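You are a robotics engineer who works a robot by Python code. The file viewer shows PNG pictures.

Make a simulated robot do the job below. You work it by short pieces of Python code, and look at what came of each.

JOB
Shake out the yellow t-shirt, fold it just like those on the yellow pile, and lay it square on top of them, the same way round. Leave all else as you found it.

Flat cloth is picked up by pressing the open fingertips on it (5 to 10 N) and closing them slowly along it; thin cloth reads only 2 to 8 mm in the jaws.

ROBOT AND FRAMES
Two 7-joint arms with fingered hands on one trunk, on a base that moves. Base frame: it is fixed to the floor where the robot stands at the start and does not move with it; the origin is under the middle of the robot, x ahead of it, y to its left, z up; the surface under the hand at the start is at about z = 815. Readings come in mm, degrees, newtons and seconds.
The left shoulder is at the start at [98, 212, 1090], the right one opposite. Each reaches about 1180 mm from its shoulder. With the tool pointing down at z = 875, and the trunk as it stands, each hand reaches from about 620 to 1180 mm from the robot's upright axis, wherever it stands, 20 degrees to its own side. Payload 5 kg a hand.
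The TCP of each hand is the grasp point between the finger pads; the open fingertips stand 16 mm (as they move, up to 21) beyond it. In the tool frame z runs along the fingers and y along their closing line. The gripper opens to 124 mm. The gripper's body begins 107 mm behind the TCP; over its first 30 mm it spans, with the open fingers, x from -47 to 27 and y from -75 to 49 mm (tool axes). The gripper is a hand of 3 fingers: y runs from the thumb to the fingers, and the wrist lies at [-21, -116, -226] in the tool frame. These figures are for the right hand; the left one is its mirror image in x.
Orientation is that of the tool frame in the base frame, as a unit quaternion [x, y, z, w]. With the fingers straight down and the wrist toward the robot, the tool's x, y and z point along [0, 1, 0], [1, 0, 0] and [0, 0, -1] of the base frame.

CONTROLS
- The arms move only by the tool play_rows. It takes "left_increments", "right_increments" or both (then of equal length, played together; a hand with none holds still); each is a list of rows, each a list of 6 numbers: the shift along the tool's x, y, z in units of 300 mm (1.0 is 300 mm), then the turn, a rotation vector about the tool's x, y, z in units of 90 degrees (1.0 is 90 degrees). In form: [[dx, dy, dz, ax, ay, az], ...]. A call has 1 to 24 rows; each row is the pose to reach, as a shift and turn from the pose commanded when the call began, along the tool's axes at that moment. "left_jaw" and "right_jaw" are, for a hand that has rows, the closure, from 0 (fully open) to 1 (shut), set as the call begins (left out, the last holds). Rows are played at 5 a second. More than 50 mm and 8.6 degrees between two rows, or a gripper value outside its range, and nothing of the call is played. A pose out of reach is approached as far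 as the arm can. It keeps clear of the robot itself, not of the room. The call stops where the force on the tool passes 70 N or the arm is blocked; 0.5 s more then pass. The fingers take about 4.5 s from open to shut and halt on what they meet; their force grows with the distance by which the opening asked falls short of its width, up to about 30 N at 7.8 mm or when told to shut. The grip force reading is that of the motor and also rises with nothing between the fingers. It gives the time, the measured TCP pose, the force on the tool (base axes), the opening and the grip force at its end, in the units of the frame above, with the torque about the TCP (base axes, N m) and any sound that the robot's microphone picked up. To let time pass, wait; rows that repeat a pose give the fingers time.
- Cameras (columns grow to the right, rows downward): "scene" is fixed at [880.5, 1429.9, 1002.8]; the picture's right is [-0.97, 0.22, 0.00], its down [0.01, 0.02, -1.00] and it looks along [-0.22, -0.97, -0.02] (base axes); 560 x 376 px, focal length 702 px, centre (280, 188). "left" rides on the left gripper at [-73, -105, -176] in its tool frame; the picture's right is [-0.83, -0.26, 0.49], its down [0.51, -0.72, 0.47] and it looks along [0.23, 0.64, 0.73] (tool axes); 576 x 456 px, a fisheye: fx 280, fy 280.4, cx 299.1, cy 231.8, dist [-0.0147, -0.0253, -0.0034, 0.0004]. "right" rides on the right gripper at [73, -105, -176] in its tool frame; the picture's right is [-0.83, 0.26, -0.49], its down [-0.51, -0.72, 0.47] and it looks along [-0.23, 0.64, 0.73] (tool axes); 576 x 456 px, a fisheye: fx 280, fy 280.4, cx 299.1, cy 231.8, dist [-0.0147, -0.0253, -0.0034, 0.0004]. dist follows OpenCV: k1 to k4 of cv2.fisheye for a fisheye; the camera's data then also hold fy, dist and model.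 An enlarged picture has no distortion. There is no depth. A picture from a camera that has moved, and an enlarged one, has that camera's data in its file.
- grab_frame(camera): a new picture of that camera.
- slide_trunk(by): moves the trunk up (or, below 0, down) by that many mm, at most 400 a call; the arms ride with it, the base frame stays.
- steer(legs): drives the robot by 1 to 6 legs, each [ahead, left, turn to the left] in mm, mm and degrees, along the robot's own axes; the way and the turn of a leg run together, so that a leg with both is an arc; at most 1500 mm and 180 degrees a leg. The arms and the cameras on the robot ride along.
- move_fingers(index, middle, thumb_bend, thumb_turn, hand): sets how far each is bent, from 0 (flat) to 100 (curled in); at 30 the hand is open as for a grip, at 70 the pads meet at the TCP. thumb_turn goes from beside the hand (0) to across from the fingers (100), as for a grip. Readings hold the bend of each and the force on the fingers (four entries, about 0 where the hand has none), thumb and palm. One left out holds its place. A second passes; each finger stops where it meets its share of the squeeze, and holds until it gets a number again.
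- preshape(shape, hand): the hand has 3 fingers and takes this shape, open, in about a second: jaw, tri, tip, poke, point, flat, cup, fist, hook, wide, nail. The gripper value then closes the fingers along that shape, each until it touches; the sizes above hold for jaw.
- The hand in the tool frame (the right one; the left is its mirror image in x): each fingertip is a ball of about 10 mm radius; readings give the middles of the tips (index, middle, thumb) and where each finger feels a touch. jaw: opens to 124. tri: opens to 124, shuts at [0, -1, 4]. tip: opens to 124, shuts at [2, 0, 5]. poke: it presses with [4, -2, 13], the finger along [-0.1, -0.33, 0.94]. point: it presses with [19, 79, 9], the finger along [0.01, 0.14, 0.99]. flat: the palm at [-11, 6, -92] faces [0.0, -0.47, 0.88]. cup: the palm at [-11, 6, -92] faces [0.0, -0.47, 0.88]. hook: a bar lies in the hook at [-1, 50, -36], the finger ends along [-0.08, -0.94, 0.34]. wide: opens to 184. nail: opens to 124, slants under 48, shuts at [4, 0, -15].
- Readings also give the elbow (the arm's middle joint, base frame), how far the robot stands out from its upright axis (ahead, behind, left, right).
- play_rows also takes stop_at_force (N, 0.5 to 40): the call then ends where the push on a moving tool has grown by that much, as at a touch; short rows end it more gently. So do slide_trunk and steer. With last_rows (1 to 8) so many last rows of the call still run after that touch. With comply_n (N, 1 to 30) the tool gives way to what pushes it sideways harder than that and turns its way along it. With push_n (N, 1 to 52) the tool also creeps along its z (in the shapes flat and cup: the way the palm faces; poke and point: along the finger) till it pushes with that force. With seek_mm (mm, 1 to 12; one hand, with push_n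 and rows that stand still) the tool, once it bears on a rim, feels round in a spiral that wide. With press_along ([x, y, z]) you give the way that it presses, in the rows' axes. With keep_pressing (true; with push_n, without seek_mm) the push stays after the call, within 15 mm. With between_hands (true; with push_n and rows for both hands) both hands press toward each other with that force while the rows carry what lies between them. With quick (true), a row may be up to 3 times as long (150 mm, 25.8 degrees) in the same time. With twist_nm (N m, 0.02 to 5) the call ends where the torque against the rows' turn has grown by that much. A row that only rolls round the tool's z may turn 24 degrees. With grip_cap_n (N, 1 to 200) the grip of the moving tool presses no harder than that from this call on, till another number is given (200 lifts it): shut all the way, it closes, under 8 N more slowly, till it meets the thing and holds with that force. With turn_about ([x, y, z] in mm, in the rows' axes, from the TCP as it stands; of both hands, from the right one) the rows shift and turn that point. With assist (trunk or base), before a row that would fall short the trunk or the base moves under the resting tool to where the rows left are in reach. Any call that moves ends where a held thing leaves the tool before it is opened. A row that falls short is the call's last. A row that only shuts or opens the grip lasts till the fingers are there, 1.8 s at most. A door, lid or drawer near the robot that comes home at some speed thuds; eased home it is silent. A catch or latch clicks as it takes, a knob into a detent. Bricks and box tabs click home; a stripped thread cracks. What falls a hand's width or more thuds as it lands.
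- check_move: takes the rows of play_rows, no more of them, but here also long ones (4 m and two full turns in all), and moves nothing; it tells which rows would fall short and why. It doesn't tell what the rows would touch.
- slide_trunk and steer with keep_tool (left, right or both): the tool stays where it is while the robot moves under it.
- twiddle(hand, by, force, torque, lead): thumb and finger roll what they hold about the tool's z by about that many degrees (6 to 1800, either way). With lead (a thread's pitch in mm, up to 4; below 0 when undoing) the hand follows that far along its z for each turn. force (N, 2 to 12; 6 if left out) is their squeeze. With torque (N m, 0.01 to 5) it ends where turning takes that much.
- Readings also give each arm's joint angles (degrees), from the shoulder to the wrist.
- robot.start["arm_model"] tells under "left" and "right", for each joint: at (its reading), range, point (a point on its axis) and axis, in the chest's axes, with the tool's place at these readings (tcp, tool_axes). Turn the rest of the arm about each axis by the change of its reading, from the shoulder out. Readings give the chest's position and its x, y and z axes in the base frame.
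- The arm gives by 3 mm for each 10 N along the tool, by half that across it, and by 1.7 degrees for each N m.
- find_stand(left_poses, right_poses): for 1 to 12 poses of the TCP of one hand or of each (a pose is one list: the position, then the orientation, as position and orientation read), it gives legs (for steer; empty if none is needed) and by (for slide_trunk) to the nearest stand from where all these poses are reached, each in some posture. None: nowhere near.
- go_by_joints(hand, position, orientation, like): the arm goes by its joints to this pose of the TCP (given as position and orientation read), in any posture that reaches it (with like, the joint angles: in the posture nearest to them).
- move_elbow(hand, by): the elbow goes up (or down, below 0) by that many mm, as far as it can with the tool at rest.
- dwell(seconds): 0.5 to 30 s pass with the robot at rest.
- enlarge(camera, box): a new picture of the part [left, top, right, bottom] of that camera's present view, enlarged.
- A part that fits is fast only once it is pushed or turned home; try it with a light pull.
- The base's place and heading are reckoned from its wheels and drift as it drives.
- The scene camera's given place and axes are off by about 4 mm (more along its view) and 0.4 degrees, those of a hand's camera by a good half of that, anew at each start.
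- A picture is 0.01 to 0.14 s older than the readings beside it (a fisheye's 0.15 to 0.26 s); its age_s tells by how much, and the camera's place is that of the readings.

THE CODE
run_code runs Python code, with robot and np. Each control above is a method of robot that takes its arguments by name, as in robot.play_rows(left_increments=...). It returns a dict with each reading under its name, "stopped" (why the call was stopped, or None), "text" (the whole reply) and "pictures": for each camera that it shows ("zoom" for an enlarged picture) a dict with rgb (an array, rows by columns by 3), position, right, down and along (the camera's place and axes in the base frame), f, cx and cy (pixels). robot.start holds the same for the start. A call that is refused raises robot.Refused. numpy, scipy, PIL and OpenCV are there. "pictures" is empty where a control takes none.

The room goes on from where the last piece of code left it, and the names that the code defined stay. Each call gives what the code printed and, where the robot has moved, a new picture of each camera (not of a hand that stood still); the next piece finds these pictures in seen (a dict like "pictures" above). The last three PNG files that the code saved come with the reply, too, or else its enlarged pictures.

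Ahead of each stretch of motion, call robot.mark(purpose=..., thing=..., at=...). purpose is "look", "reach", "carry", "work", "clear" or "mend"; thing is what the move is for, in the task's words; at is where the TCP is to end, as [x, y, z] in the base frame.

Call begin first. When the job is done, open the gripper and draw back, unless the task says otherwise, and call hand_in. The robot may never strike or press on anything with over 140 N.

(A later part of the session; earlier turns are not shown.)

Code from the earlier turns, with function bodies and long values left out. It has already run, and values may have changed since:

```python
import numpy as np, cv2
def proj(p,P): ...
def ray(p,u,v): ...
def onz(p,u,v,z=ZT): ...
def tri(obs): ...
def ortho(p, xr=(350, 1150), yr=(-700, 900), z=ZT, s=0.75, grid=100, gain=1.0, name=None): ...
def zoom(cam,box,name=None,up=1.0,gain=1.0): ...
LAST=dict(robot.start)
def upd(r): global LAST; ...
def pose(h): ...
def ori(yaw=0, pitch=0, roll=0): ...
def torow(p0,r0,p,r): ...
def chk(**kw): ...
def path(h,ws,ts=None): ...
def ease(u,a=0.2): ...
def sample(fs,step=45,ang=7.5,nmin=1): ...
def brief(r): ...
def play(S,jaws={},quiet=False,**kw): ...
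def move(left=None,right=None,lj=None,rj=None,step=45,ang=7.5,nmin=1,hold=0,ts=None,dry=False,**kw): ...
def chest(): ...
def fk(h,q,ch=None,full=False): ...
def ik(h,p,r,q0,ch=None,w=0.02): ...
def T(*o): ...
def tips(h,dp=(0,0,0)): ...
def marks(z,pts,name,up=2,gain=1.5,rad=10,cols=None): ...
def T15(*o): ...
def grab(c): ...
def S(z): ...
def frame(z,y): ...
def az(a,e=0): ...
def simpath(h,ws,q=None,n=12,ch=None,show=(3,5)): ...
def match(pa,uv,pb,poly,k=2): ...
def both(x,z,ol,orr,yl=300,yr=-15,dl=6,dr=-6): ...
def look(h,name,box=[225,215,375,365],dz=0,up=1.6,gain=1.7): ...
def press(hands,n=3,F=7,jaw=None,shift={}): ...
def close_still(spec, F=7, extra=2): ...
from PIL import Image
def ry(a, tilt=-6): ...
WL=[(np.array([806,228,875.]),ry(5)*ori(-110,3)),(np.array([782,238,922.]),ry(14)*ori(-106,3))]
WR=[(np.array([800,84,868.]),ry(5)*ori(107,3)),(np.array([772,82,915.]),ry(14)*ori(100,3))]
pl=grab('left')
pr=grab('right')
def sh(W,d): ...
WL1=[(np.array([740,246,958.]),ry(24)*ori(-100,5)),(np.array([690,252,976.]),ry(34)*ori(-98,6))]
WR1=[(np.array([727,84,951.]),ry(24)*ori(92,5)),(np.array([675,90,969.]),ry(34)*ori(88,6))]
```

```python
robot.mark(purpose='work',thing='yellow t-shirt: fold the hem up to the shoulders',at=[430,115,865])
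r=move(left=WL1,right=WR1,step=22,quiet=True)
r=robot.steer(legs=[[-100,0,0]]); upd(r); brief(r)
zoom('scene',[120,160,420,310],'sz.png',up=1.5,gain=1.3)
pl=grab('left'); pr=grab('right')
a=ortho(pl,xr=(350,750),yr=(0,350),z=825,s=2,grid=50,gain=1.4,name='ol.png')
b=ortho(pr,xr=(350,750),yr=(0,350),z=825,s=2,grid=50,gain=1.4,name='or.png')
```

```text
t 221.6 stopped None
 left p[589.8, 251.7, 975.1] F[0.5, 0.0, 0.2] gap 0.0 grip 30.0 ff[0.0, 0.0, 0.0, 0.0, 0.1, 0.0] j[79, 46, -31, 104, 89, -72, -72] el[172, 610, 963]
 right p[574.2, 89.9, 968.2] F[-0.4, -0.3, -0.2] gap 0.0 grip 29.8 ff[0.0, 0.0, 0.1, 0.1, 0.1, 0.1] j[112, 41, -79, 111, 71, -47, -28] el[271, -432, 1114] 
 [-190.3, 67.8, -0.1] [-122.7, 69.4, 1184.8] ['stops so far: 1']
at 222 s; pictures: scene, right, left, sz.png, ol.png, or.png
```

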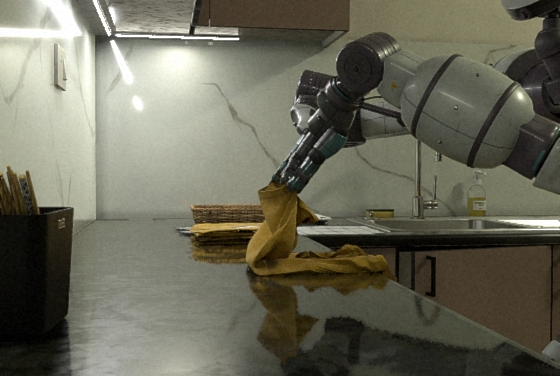

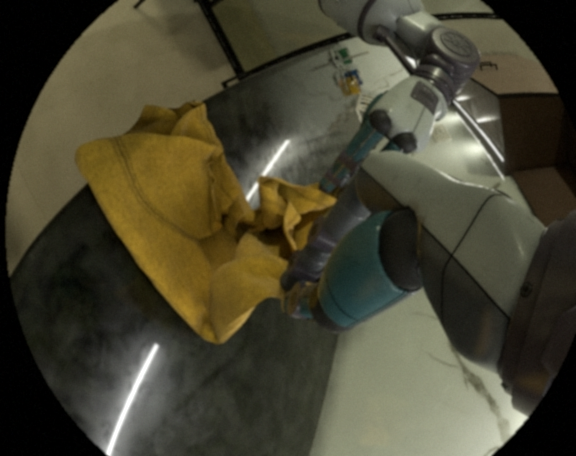

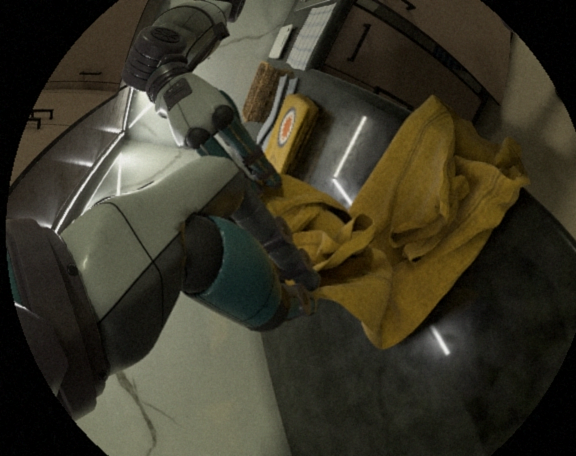

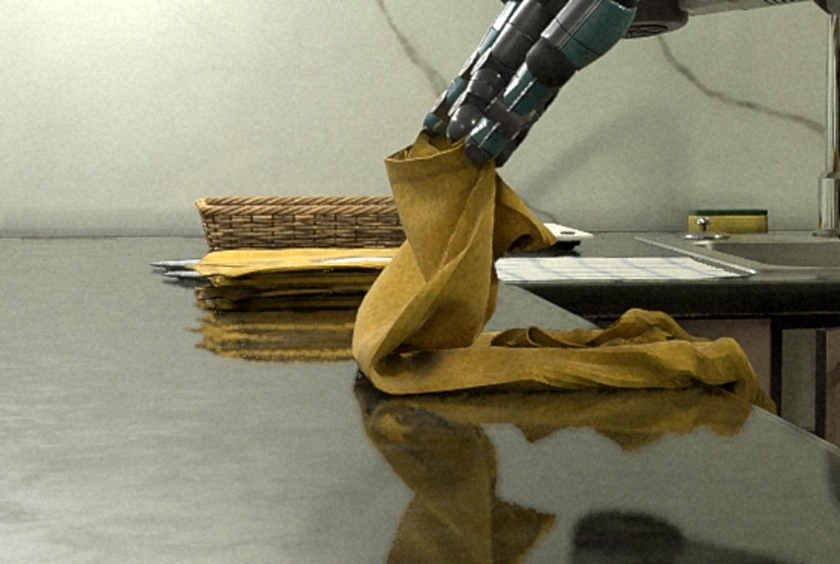

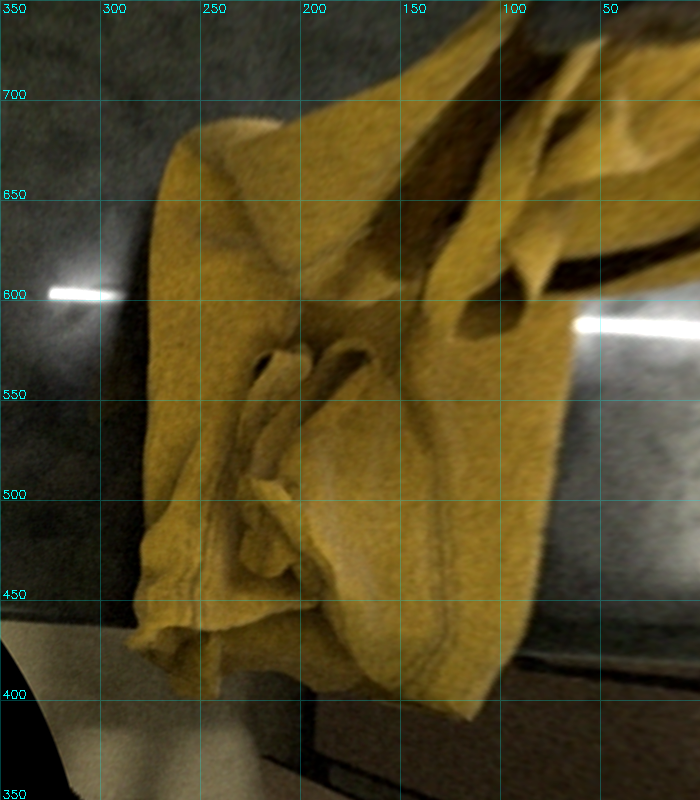

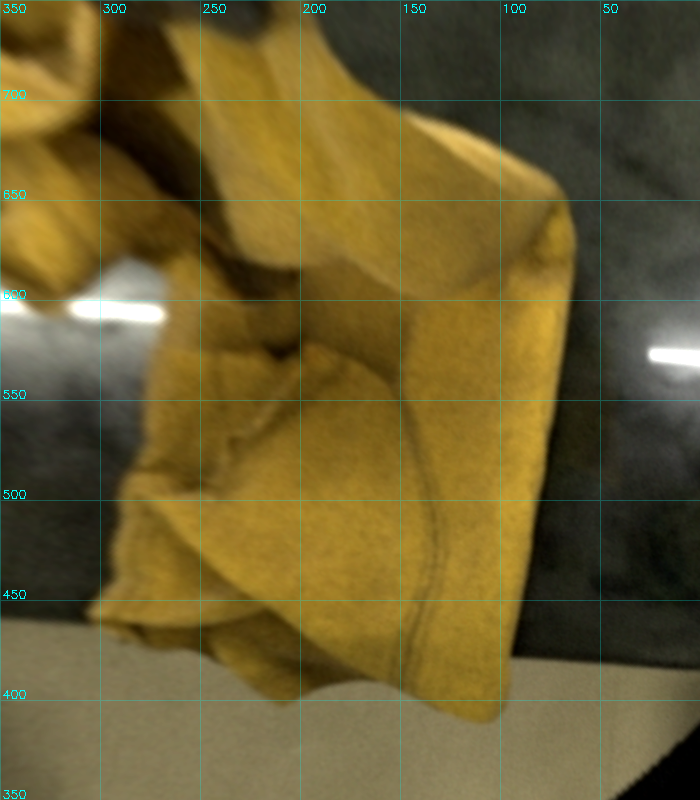

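```python
zoom('left',[230,130,430,360],'zl.png',up=1.6,gain=1.5)
zoom('right',[170,130,380,360],'zr.png',up=1.6,gain=1.5)
zoom('scene',[230,160,350,290],'sz.png',up=1.6,gain=1.5)
```

```text
at 228 s; pictures: zl.png, zr.png, sz.png
```

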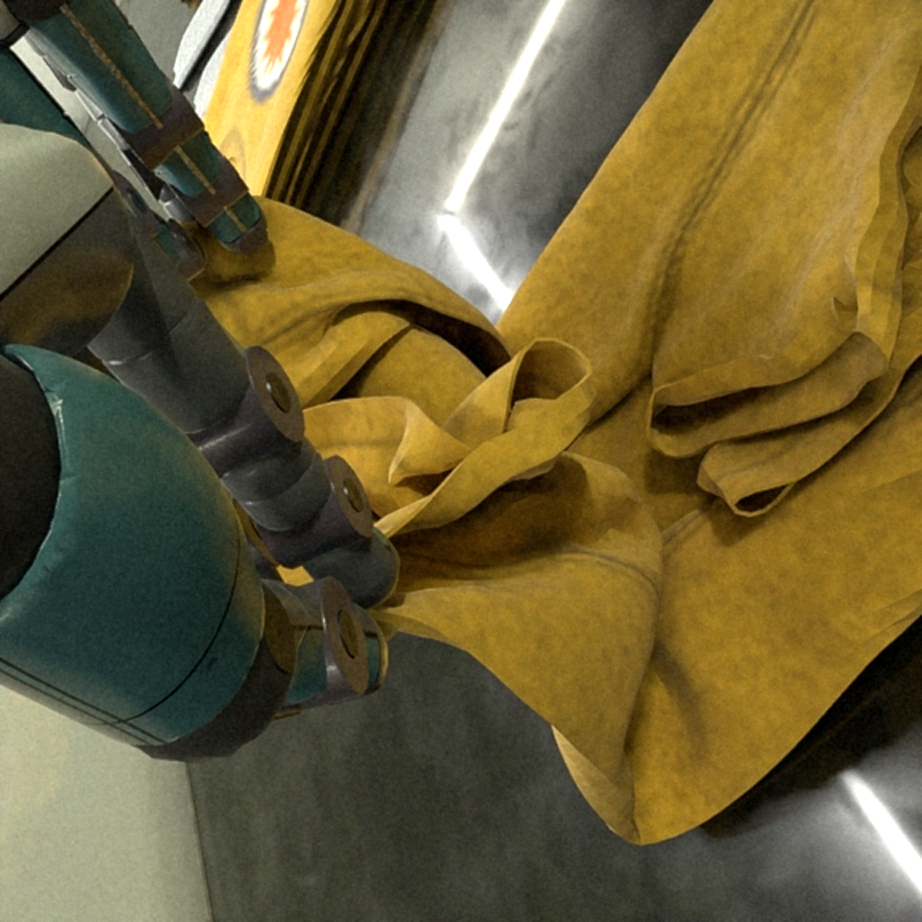

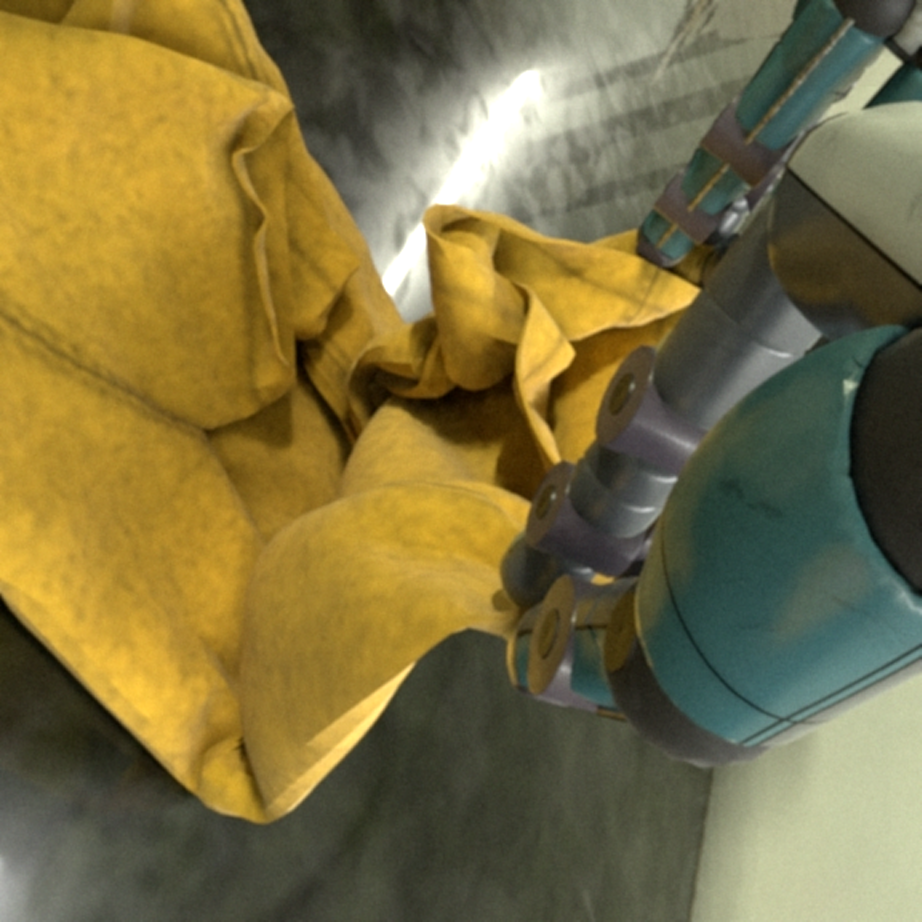

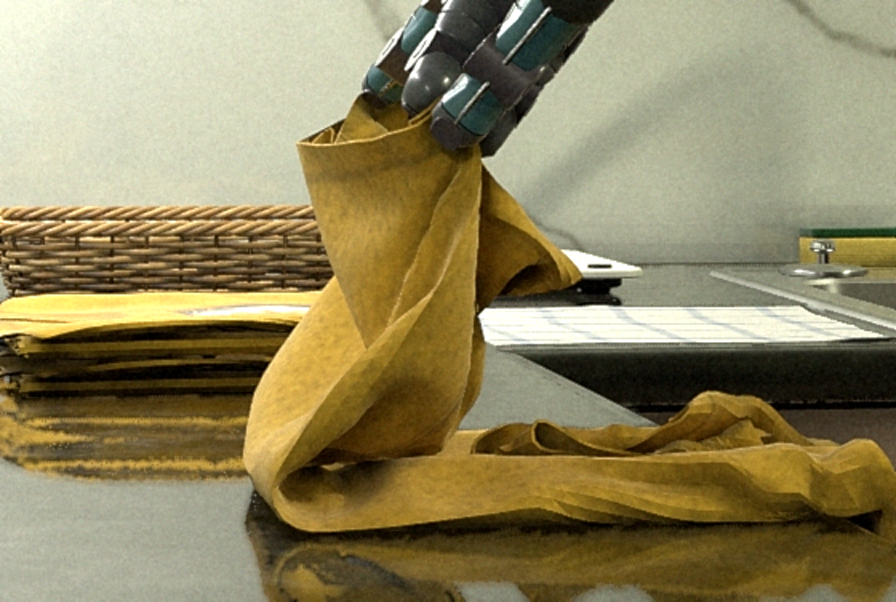

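```python
WL=[(np.array([545,268,962.]),ry(42)*ori(-97,6)),(np.array([485,277,915.]),ry(52)*ori(-96,6))]
WR=[(np.array([527,86,955.]),ry(42)*ori(87,6)),(np.array([466,95,908.]),ry(52)*ori(85,6))]
simpath('left',WL,n=3); simpath('right',WR,n=3)
r=move(left=WL,right=WR,step=18)
print(LAST['left_fingertips'],LAST['right_fingertips'])
zoom('scene',[230,170,430,300],'sz.png',up=1.6,gain=1.5)
pl=grab('left'); pr=grab('right')
Image.fromarray(pl['rgb']).resize((1152,912)).save('l.png')
Image.fromarray(pr['rgb']).resize((1152,912)).save('r.png')
```

```text
[551. 266. 965.] [ 69  50 -25 113  87 -67 -74] 0.0 [[117, 636, 941], [446, 417, 1141]]
   [517. 274. 945.] [ 60  55 -21 120  86 -57 -77] 0.0 [[61, 665, 940], [394, 426, 1108]]
   [485. 277. 915.] [ 49  59 -18 125  84 -47 -81] 0.0 [[5, 684, 938], [346, 431, 1062]]
   [533.  86. 957.] [107  44 -78 120  55 -48 -20] 0.0 [[251, -452, 1090], [402, -38, 1137]]
   [497.  88. 938.] [101  46 -77 128  40 -49 -14] 0.0 [[233, -461, 1057], [348, -35, 1103]]
   [466.  95. 908.] [ 94  45 -77 132  25 -51  -9] 0.0 [[216, -459, 1013], [300, -27, 1057]]
t 234.3 stopped None
 left p[484.1, 276.8, 915.2] F[-0.3, -0.2, 0.3] gap 0.0 grip 30.2 ff[0.0, 0.0, 0.1, 0.0, 0.1, 0.1] j[49, 59, -18, 125, 84, -47, -81] el[4, 686, 942]
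 right p[465.1, 95.2, 908.9] F[0.0, -0.1, -0.5] gap 0.0 grip 29.8 ff[0.1, 0.0, 0.0, 0.0, 0.0, 0.0] j[96, 46, -79, 132, 24, -51, -8] el[219, -460, 1022] 
 [-190.4, 67.8, -0.1] [-123.6, 69.0, 1184.6] ["left joints allow a turn about the tool's z of: [200.0, -230.0]", "right joints allow a turn about the tool's z of: [200.0, -240.0]", 'stops so far: 1']
[[-9.8, 5.1, 5.5], [15.2, 2.2, 2.8], [2.1, -11.9, 4.3]] [[8.8, 3.1, 5.1], [-14.8, 1.3, 2.6], [1.0, -12.0, 3.5]]
at 234 s; pictures: scene, right, left, sz.png, l.png, r.png
```

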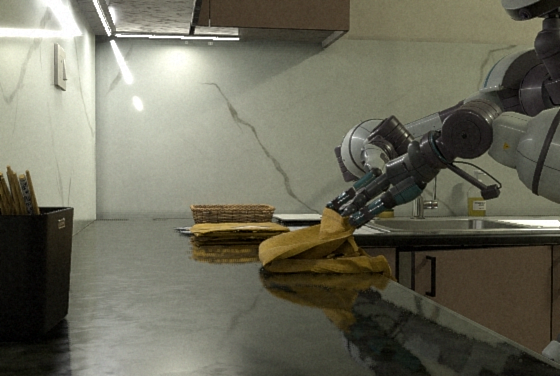

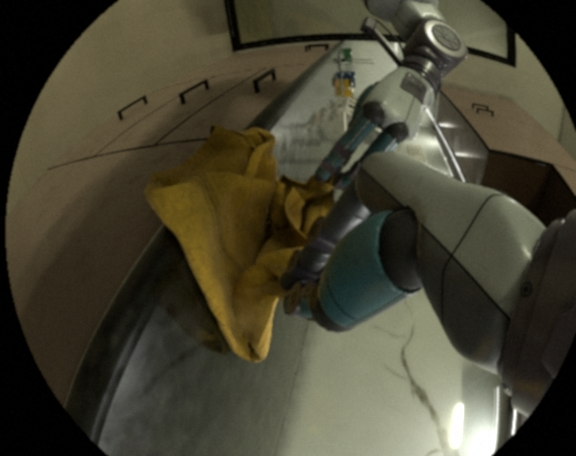

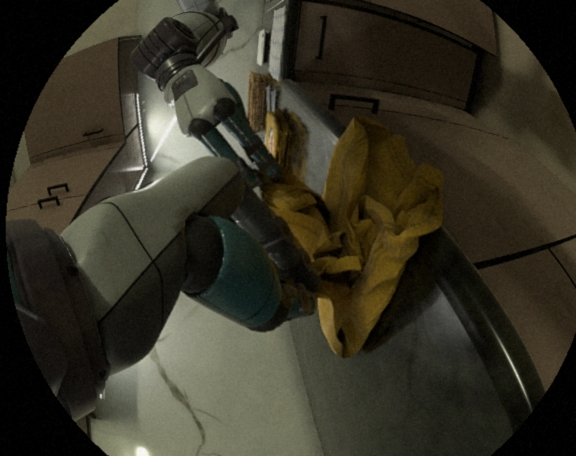

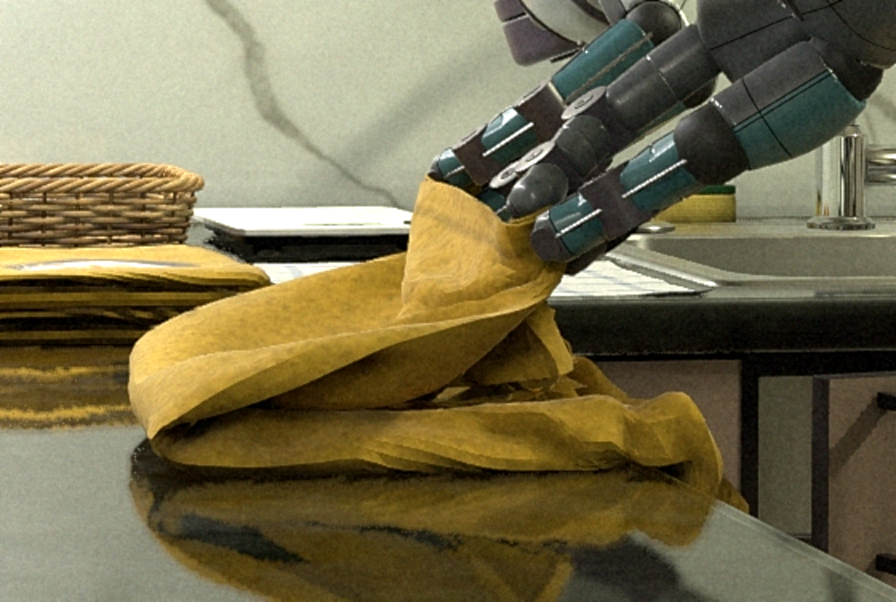

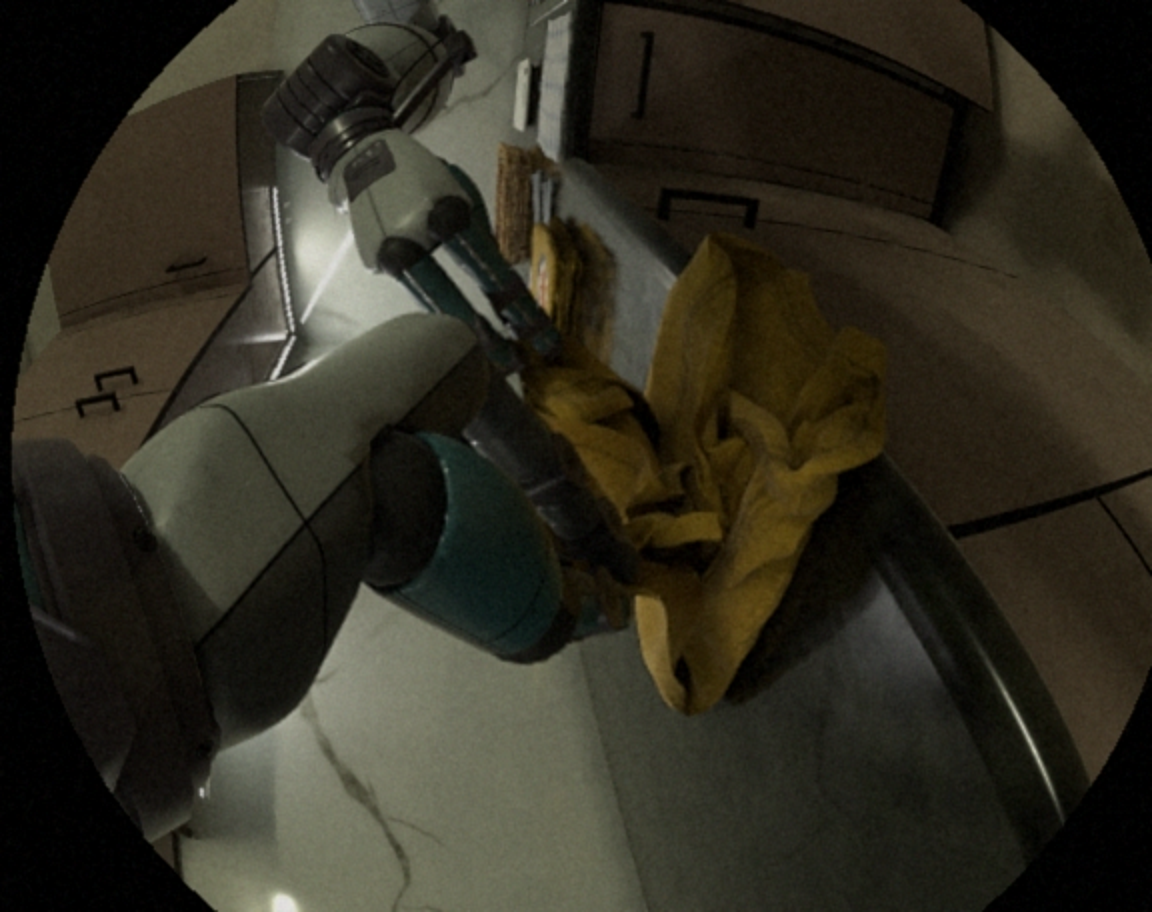

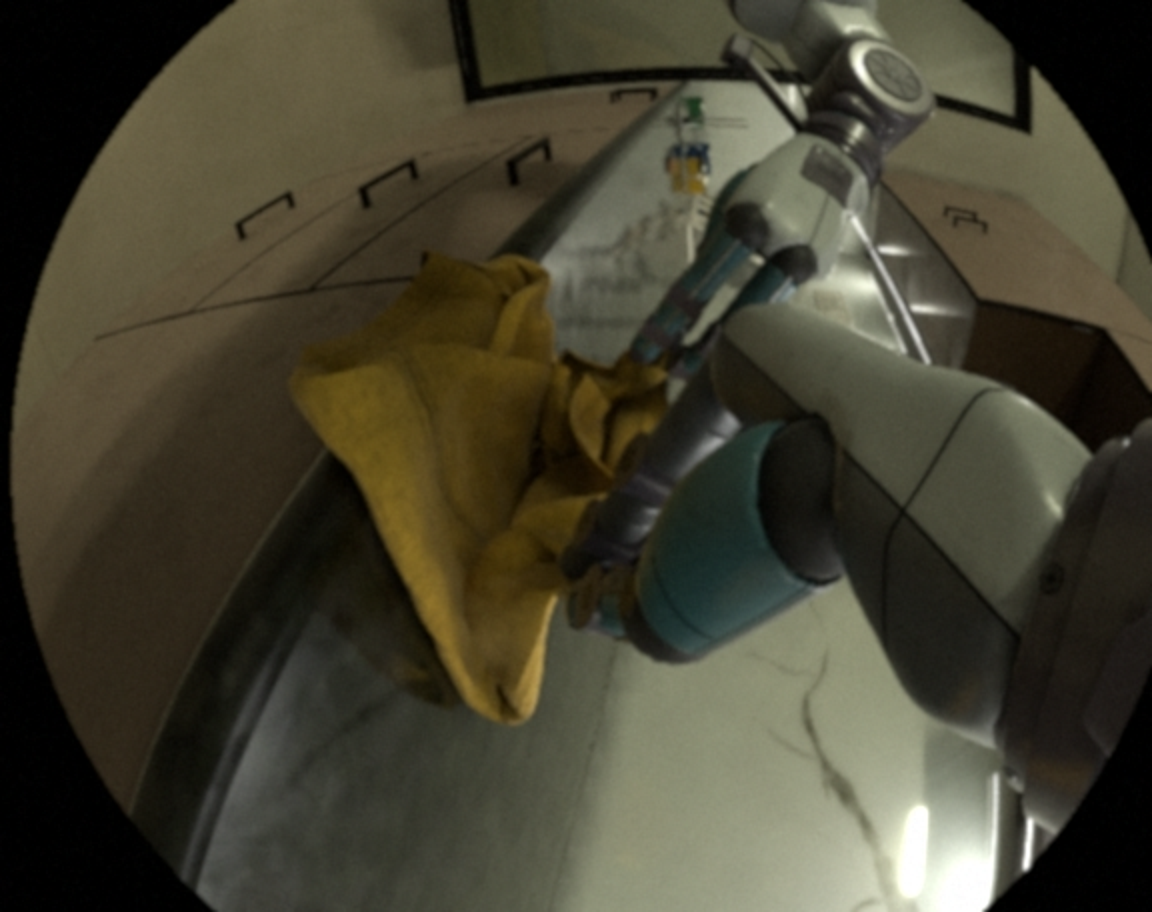

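```python
zoom('left',[240,110,460,370],'zl.png',up=1.6,gain=2.0)
zoom('right',[130,110,370,370],'zr.png',up=1.6,gain=1.8)
ps=grab('scene'); Ss=S(ps)
def sc(u,v,y):
    p=Ss; d=np.array(p['along'])+np.array(p['right'])*(u-p['cx'])/p['f']+np.array(p['down'])*(v-p['cy'])/p['f']
    o=np.array(p['position']); t=(y-o[1])/d[1]; return (o+t*d).round(0)
k=200/896
print('fold left',sc(230+148*k,170+430*k,270),'fold mid',sc(230+128*k,170+370*k,170),'hem apex',sc(230+425*k,170+180*k,190),'thumb',sc(230+548*k,170+240*k,289))
print(tips('left'))
print('shoulder l',sc(230+715*k,170+440*k,285),'peak',sc(230+745*k,170+505*k,240))
```

```text
fold left [649. 270. 832.] fold mid [638. 170. 842.] hem apex [517. 190. 919.] thumb [497. 289. 902.]
[[481.37169088 271.39464367 904.44646792]
 [495.16805079 273.16879971 925.59387493]
 [490.88516999 287.54085714 913.43776958]]
shoulder l [428. 285. 823.] peak [397. 240. 789.]
at 234 s; pictures: zl.png, zr.png
```

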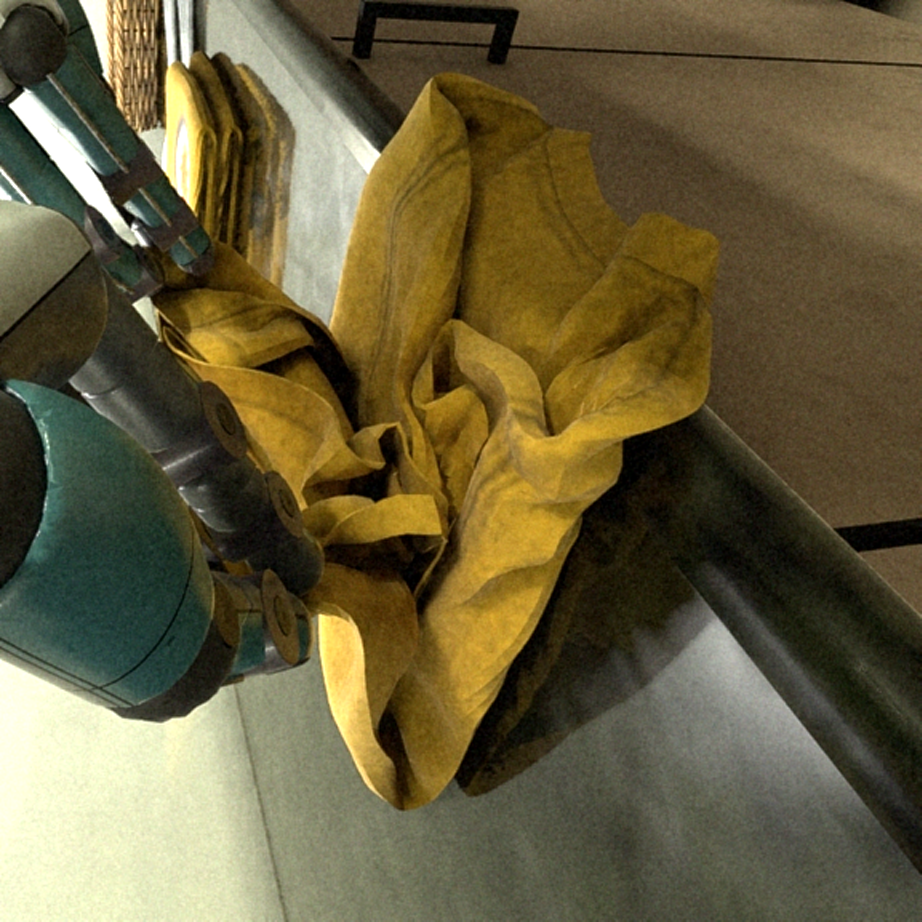

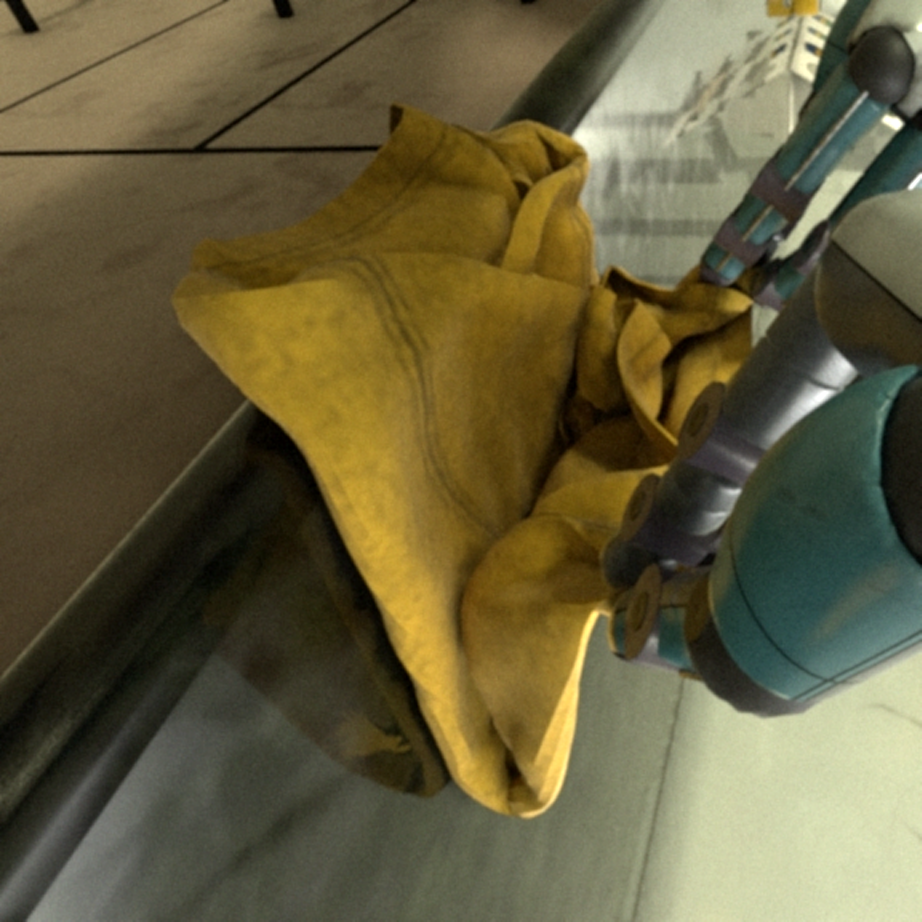

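```python
WL=[(np.array([462,285,893.]),ry(57)*ori(-96,6)),(np.array([443,289,866.]),ry(62)*ori(-96,6))]
WR=[(np.array([440,94,886.]),ry(57)*ori(84,6)),(np.array([419,95,859.]),ry(62)*ori(84,6))]
simpath('left',WL,n=3); simpath('right',WR,n=3)
r=move(left=WL,right=WR,step=12)
print(LAST['left_fingertips'],LAST['right_fingertips'])
zoom('scene',[230,170,430,300],'sz.png',up=1.6,gain=1.5)
zoom('left',[240,110,460,370],'zl.png',up=1.6,gain=2.0)
zoom('right',[130,110,370,370],'zr.png',up=1.6,gain=1.8)
```

```text
[469. 283. 901.] [ 43  62 -17 127  85 -40 -85] 0.0 [[-26, 699, 953], [322, 438, 1039]]
   [455. 287. 884.] [ 36  64 -15 128  85 -34 -90] 0.0 [[-52, 705, 957], [300, 443, 1013]]
   [443. 289. 866.] [ 32  66 -16 129  86 -26 -96] 0.0 [[-70, 715, 973], [281, 446, 984]]
   [448.  94. 894.] [ 92  46 -80 135  15 -52  -5] 0.0 [[206, -463, 1002], [272, -27, 1033]]
   [433.  94. 877.] [ 87  46 -80 136   7 -52  -4] 0.0 [[191, -464, 979], [249, -26, 1006]]
   [419.  95. 859.] [ 83  46 -81 137  -2 -52  -4] 0.0 [[175, -464, 956], [228, -24, 977]]
t 236.5 stopped None
 left p[443.2, 289.3, 866.4] F[-0.1, -0.7, 0.5] gap 0.0 grip 30.1 ff[0.1, 0.1, 0.1, 0.0, 0.0, 0.0] j[30, 62, -11, 129, 85, -30, -96] el[-78, 702, 946]
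 right p[419.2, 94.7, 858.8] F[-0.4, 0.2, -0.3] gap 0.0 grip 30.0 ff[0.2, 0.0, 0.0, 0.1, 0.1, 0.0] j[83, 46, -81, 137, -2, -52, -4] el[173, -464, 954] 
 [-190.4, 67.8, -0.1] [-123.8, 69.0, 1185.0] ["left joints allow a turn about the tool's z of: [210.0, -90.0]", "right joints allow a turn about the tool's z of: [250.0, -220.0]", 'stops so far: 1']
[[-9.8, 5.1, 5.5], [15.2, 2.2, 2.8], [2.1, -11.9, 4.3]] [[8.8, 3.1, 5.1], [-14.8, 1.3, 2.6], [1.0, -12.0, 3.5]]
at 238 s; pictures: scene, right, left, sz.png, zl.png, zr.png
```

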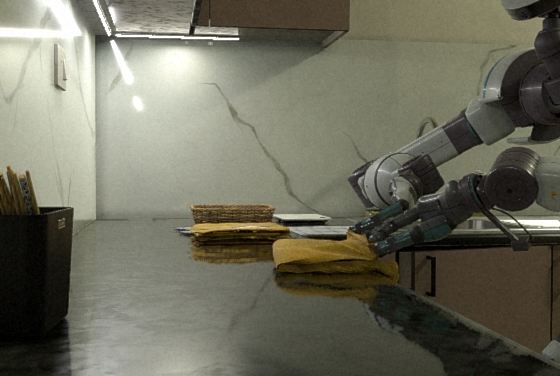

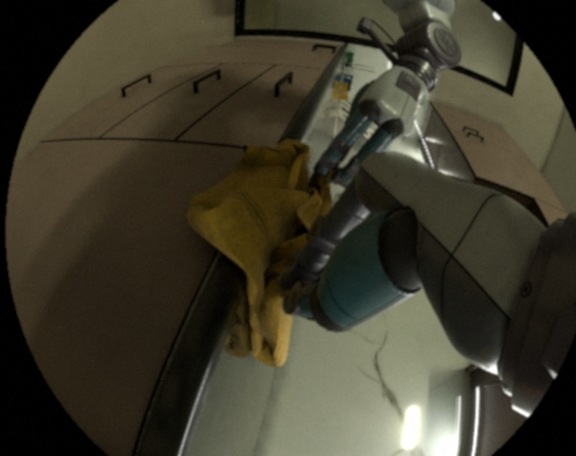

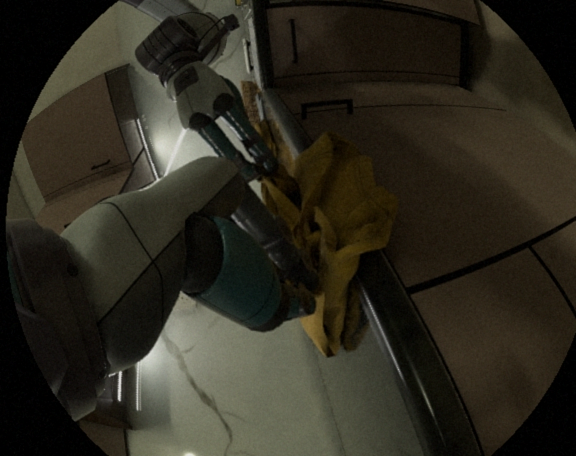

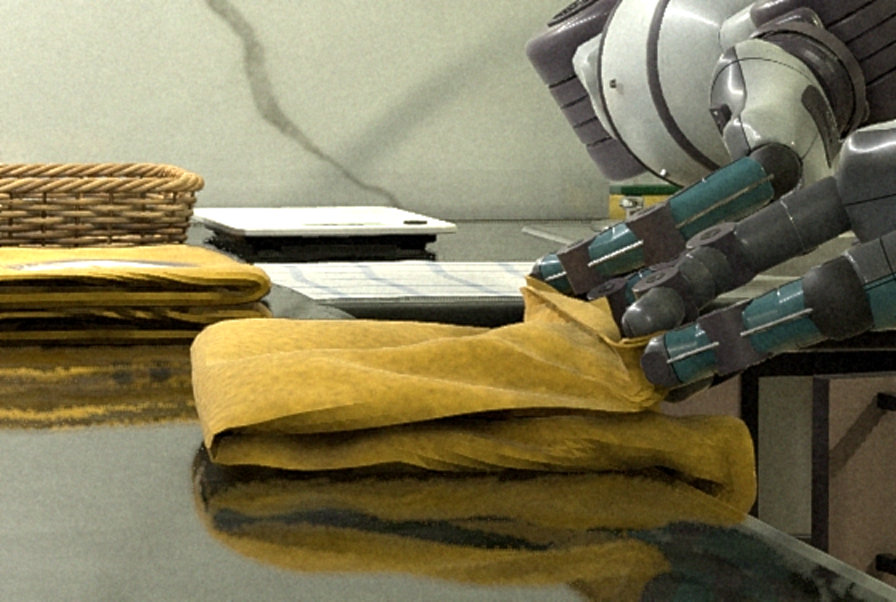

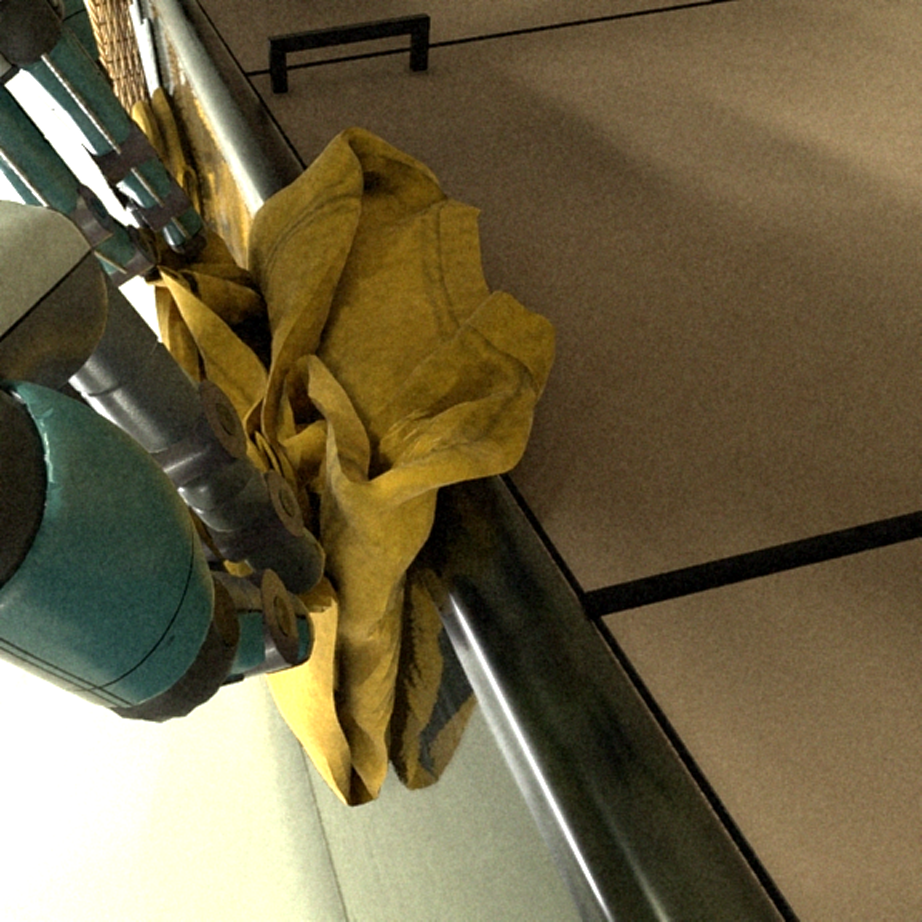

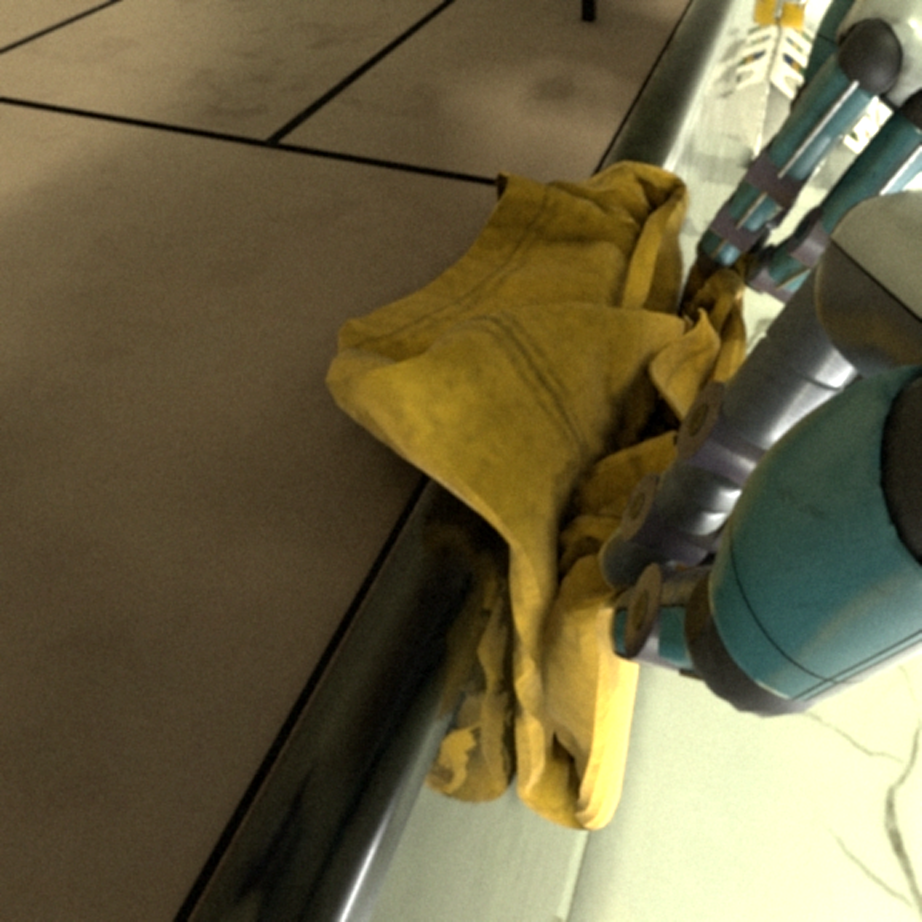

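```python
WL=[(np.array([428,290,872.]),ry(62)*ori(-96,6)),(np.array([413,291,862.]),ry(62)*ori(-96,6))]
WR=[(np.array([408,97,865.]),ry(62)*ori(84,6)),(np.array([397,99,855.]),ry(62)*ori(84,6))]
robot.mark(purpose='work',thing='yellow t-shirt: fold the hem up to the shoulders',at=[397,99,855])
r=move(left=WL,right=WR,nmin=3)
print(LAST['left_fingertips'],LAST['right_fingertips'])
zoom('scene',[230,170,430,300],'sz.png',up=1.6,gain=1.5)
zoom('left',[240,110,460,370],'zl.png',up=1.6,gain=2.0)
zoom('right',[130,110,370,370],'zr.png',up=1.6,gain=1.8)
```

```text
t 238.9 stopped None
 left p[412.6, 291.4, 862.3] F[0.0, -0.4, 0.4] gap 0.0 grip 29.6 ff[0.0, 0.0, 0.0, 0.0, 0.0, 0.1] j[22, 65, -8, 132, 85, -27, -96] el[-103, 713, 967]
 right p[397.2, 99.4, 854.4] F[-0.4, 0.2, -0.3] gap 0.0 grip 30.0 ff[0.0, 0.0, 0.0, 0.0, 0.0, 0.0] j[81, 46, -81, 139, -4, -55, -4] el[168, -460, 942] 
 [-190.4, 67.8, -0.1] [-124.0, 69.0, 1185.0] ["left joints allow a turn about the tool's z of: [200.0, -90.0]", "right joints allow a turn about the tool's z of: [150.0, -220.0]", 'stops so far: 1']
[[-9.8, 5.1, 5.5], [15.2, 2.2, 2.8], [2.1, -11.9, 4.3]] [[8.8, 3.1, 5.1], [-14.8, 1.3, 2.6], [1.0, -12.0, 3.5]]
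at 240 s; pictures: scene, right, left, sz.png, zl.png, zr.png
```

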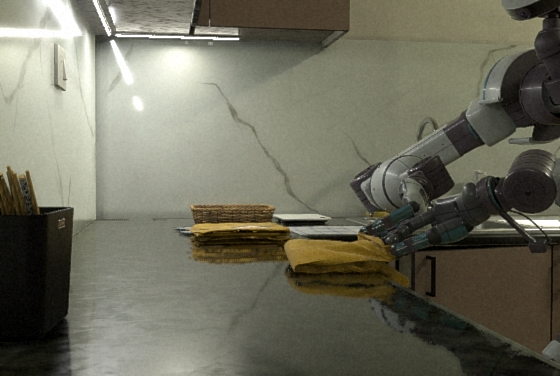

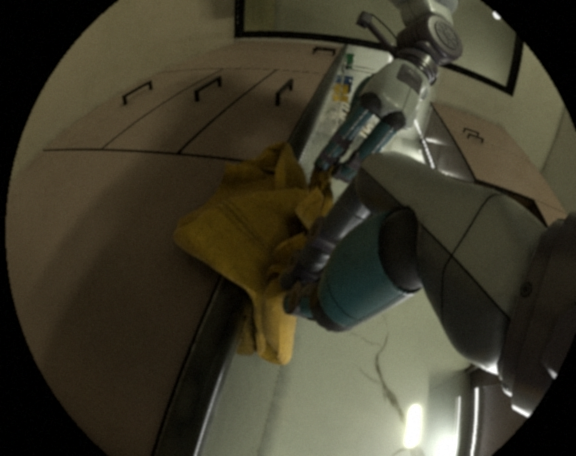

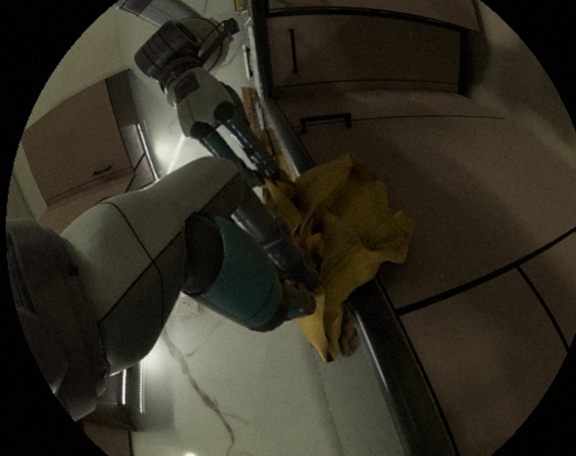

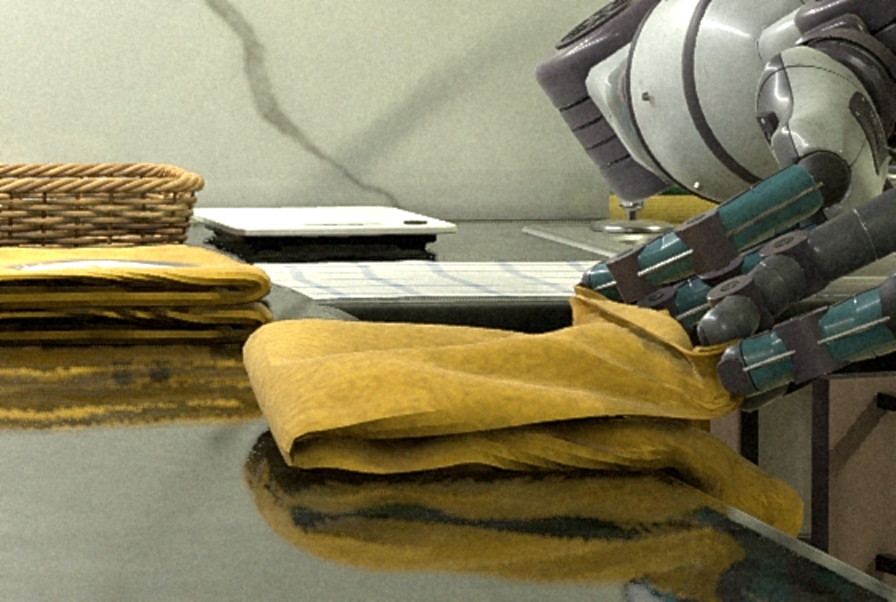

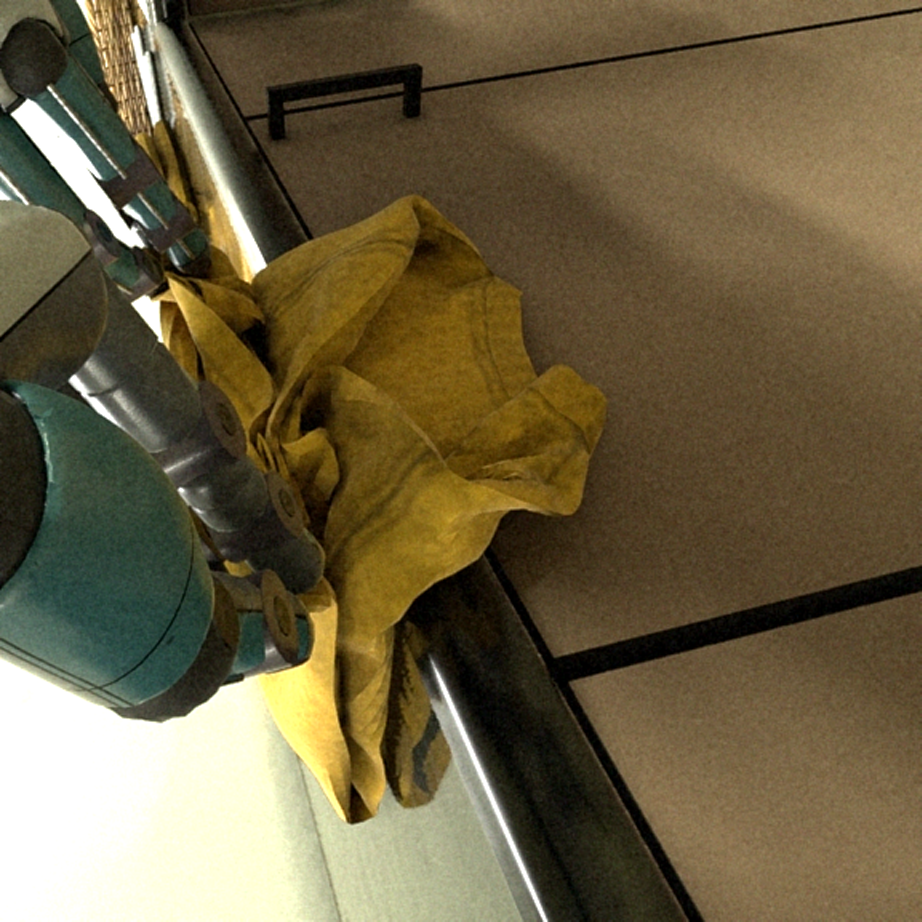

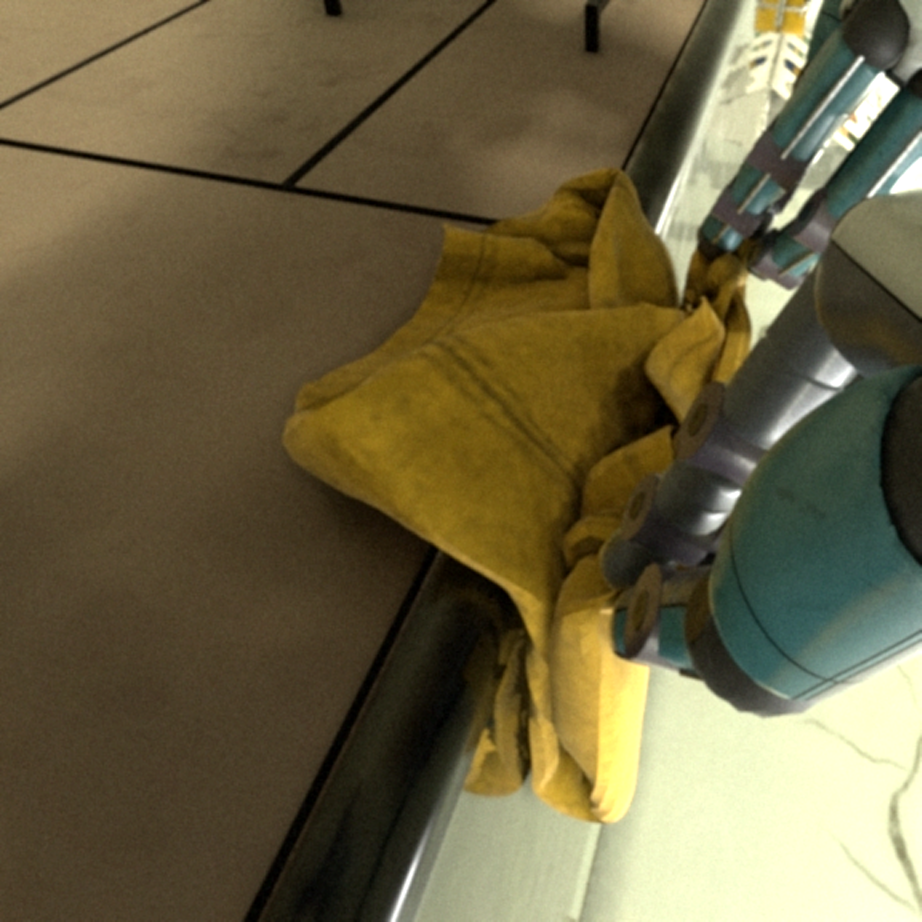

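```python
zl=zoom('left',[240,110,460,370],'zl.png',up=1.6,gain=2.0)
zr=zoom('right',[130,110,370,370],'zr.png',up=1.6,gain=1.8)
zs=zoom('scene',[230,170,430,300],'sz.png',up=1.6,gain=1.5)
print(type(zl), zl.keys() if hasattr(zl,'keys') else None)
def ray(p,u,v,k=1.6):
    u/=k; v/=k
    d=np.array(p['along'])+np.array(p['right'])*(u-p['cx'])/p['f']+np.array(p['down'])*(v-p['cy'])/p['f']
    return np.array(p['position'],float), d/np.linalg.norm(d)
def X(*rs):
    A=np.zeros((3,3));b=np.zeros(3)
    for o,d in rs:
        M=np.eye(3)-np.outer(d,d);A+=M;b+=M@o
    x=np.linalg.solve(A,b)
    return x.round(0), [round(float(np.linalg.norm(np.cross(x-o,d))),1) for o,d in rs]
print('R shoulder',X(ray(zl,412,197),ray(zr,285,435)))
print('R peak',X(ray(zl,521,291),ray(zr,300,388)))
print('L peak',X(ray(zl,562,365),ray(zr,445,227)), X(ray(zl,604,400),ray(zr,445,227)))
print('L shoulder',X(ray(zl,578,510),ray(zr,612,170)))
zsS=S(zs)
print('L fold',X(ray(zl,355,820),ray(zsS,290,462)))
print('R fold',X(ray(zr,600,820),ray(zsS,246,345)))
print('L shoulder sc',X(ray(zl,578,510),ray(zsS,800,510)))
print('L edge touch',X(ray(zl,392,630),ray(zsS,670,468)))
print(zl['position'],zr['position'])
```

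```text
<class 'dict'> dict_keys(['position', 'right', 'down', 'along', 'f', 'cx', 'cy', 'age_s', 'rgb'])
R shoulder (array([385., 112., 747.]), [7.5, 7.5])
R peak (array([418., 156., 715.]), [5.3, 5.3])
L peak (array([399., 236., 741.]), [5.7, 5.7]) (array([408., 248., 733.]), [4.2, 4.2])
L shoulder (array([398., 304., 784.]), [5.4, 5.4])
L fold (array([596., 276., 828.]), [5.5, 5.5])
R fold (array([566.,  76., 843.]), [1.0, 1.0])
L shoulder sc (array([396., 304., 791.]), [10.7, 10.7])
L edge touch (array([448., 290., 820.]), [3.1, 3.1])
[247.6 431.8 874.7] [205.4  -2.5 867.1]
at 246 s; pictures: zl.png, zr.png, sz.png
```

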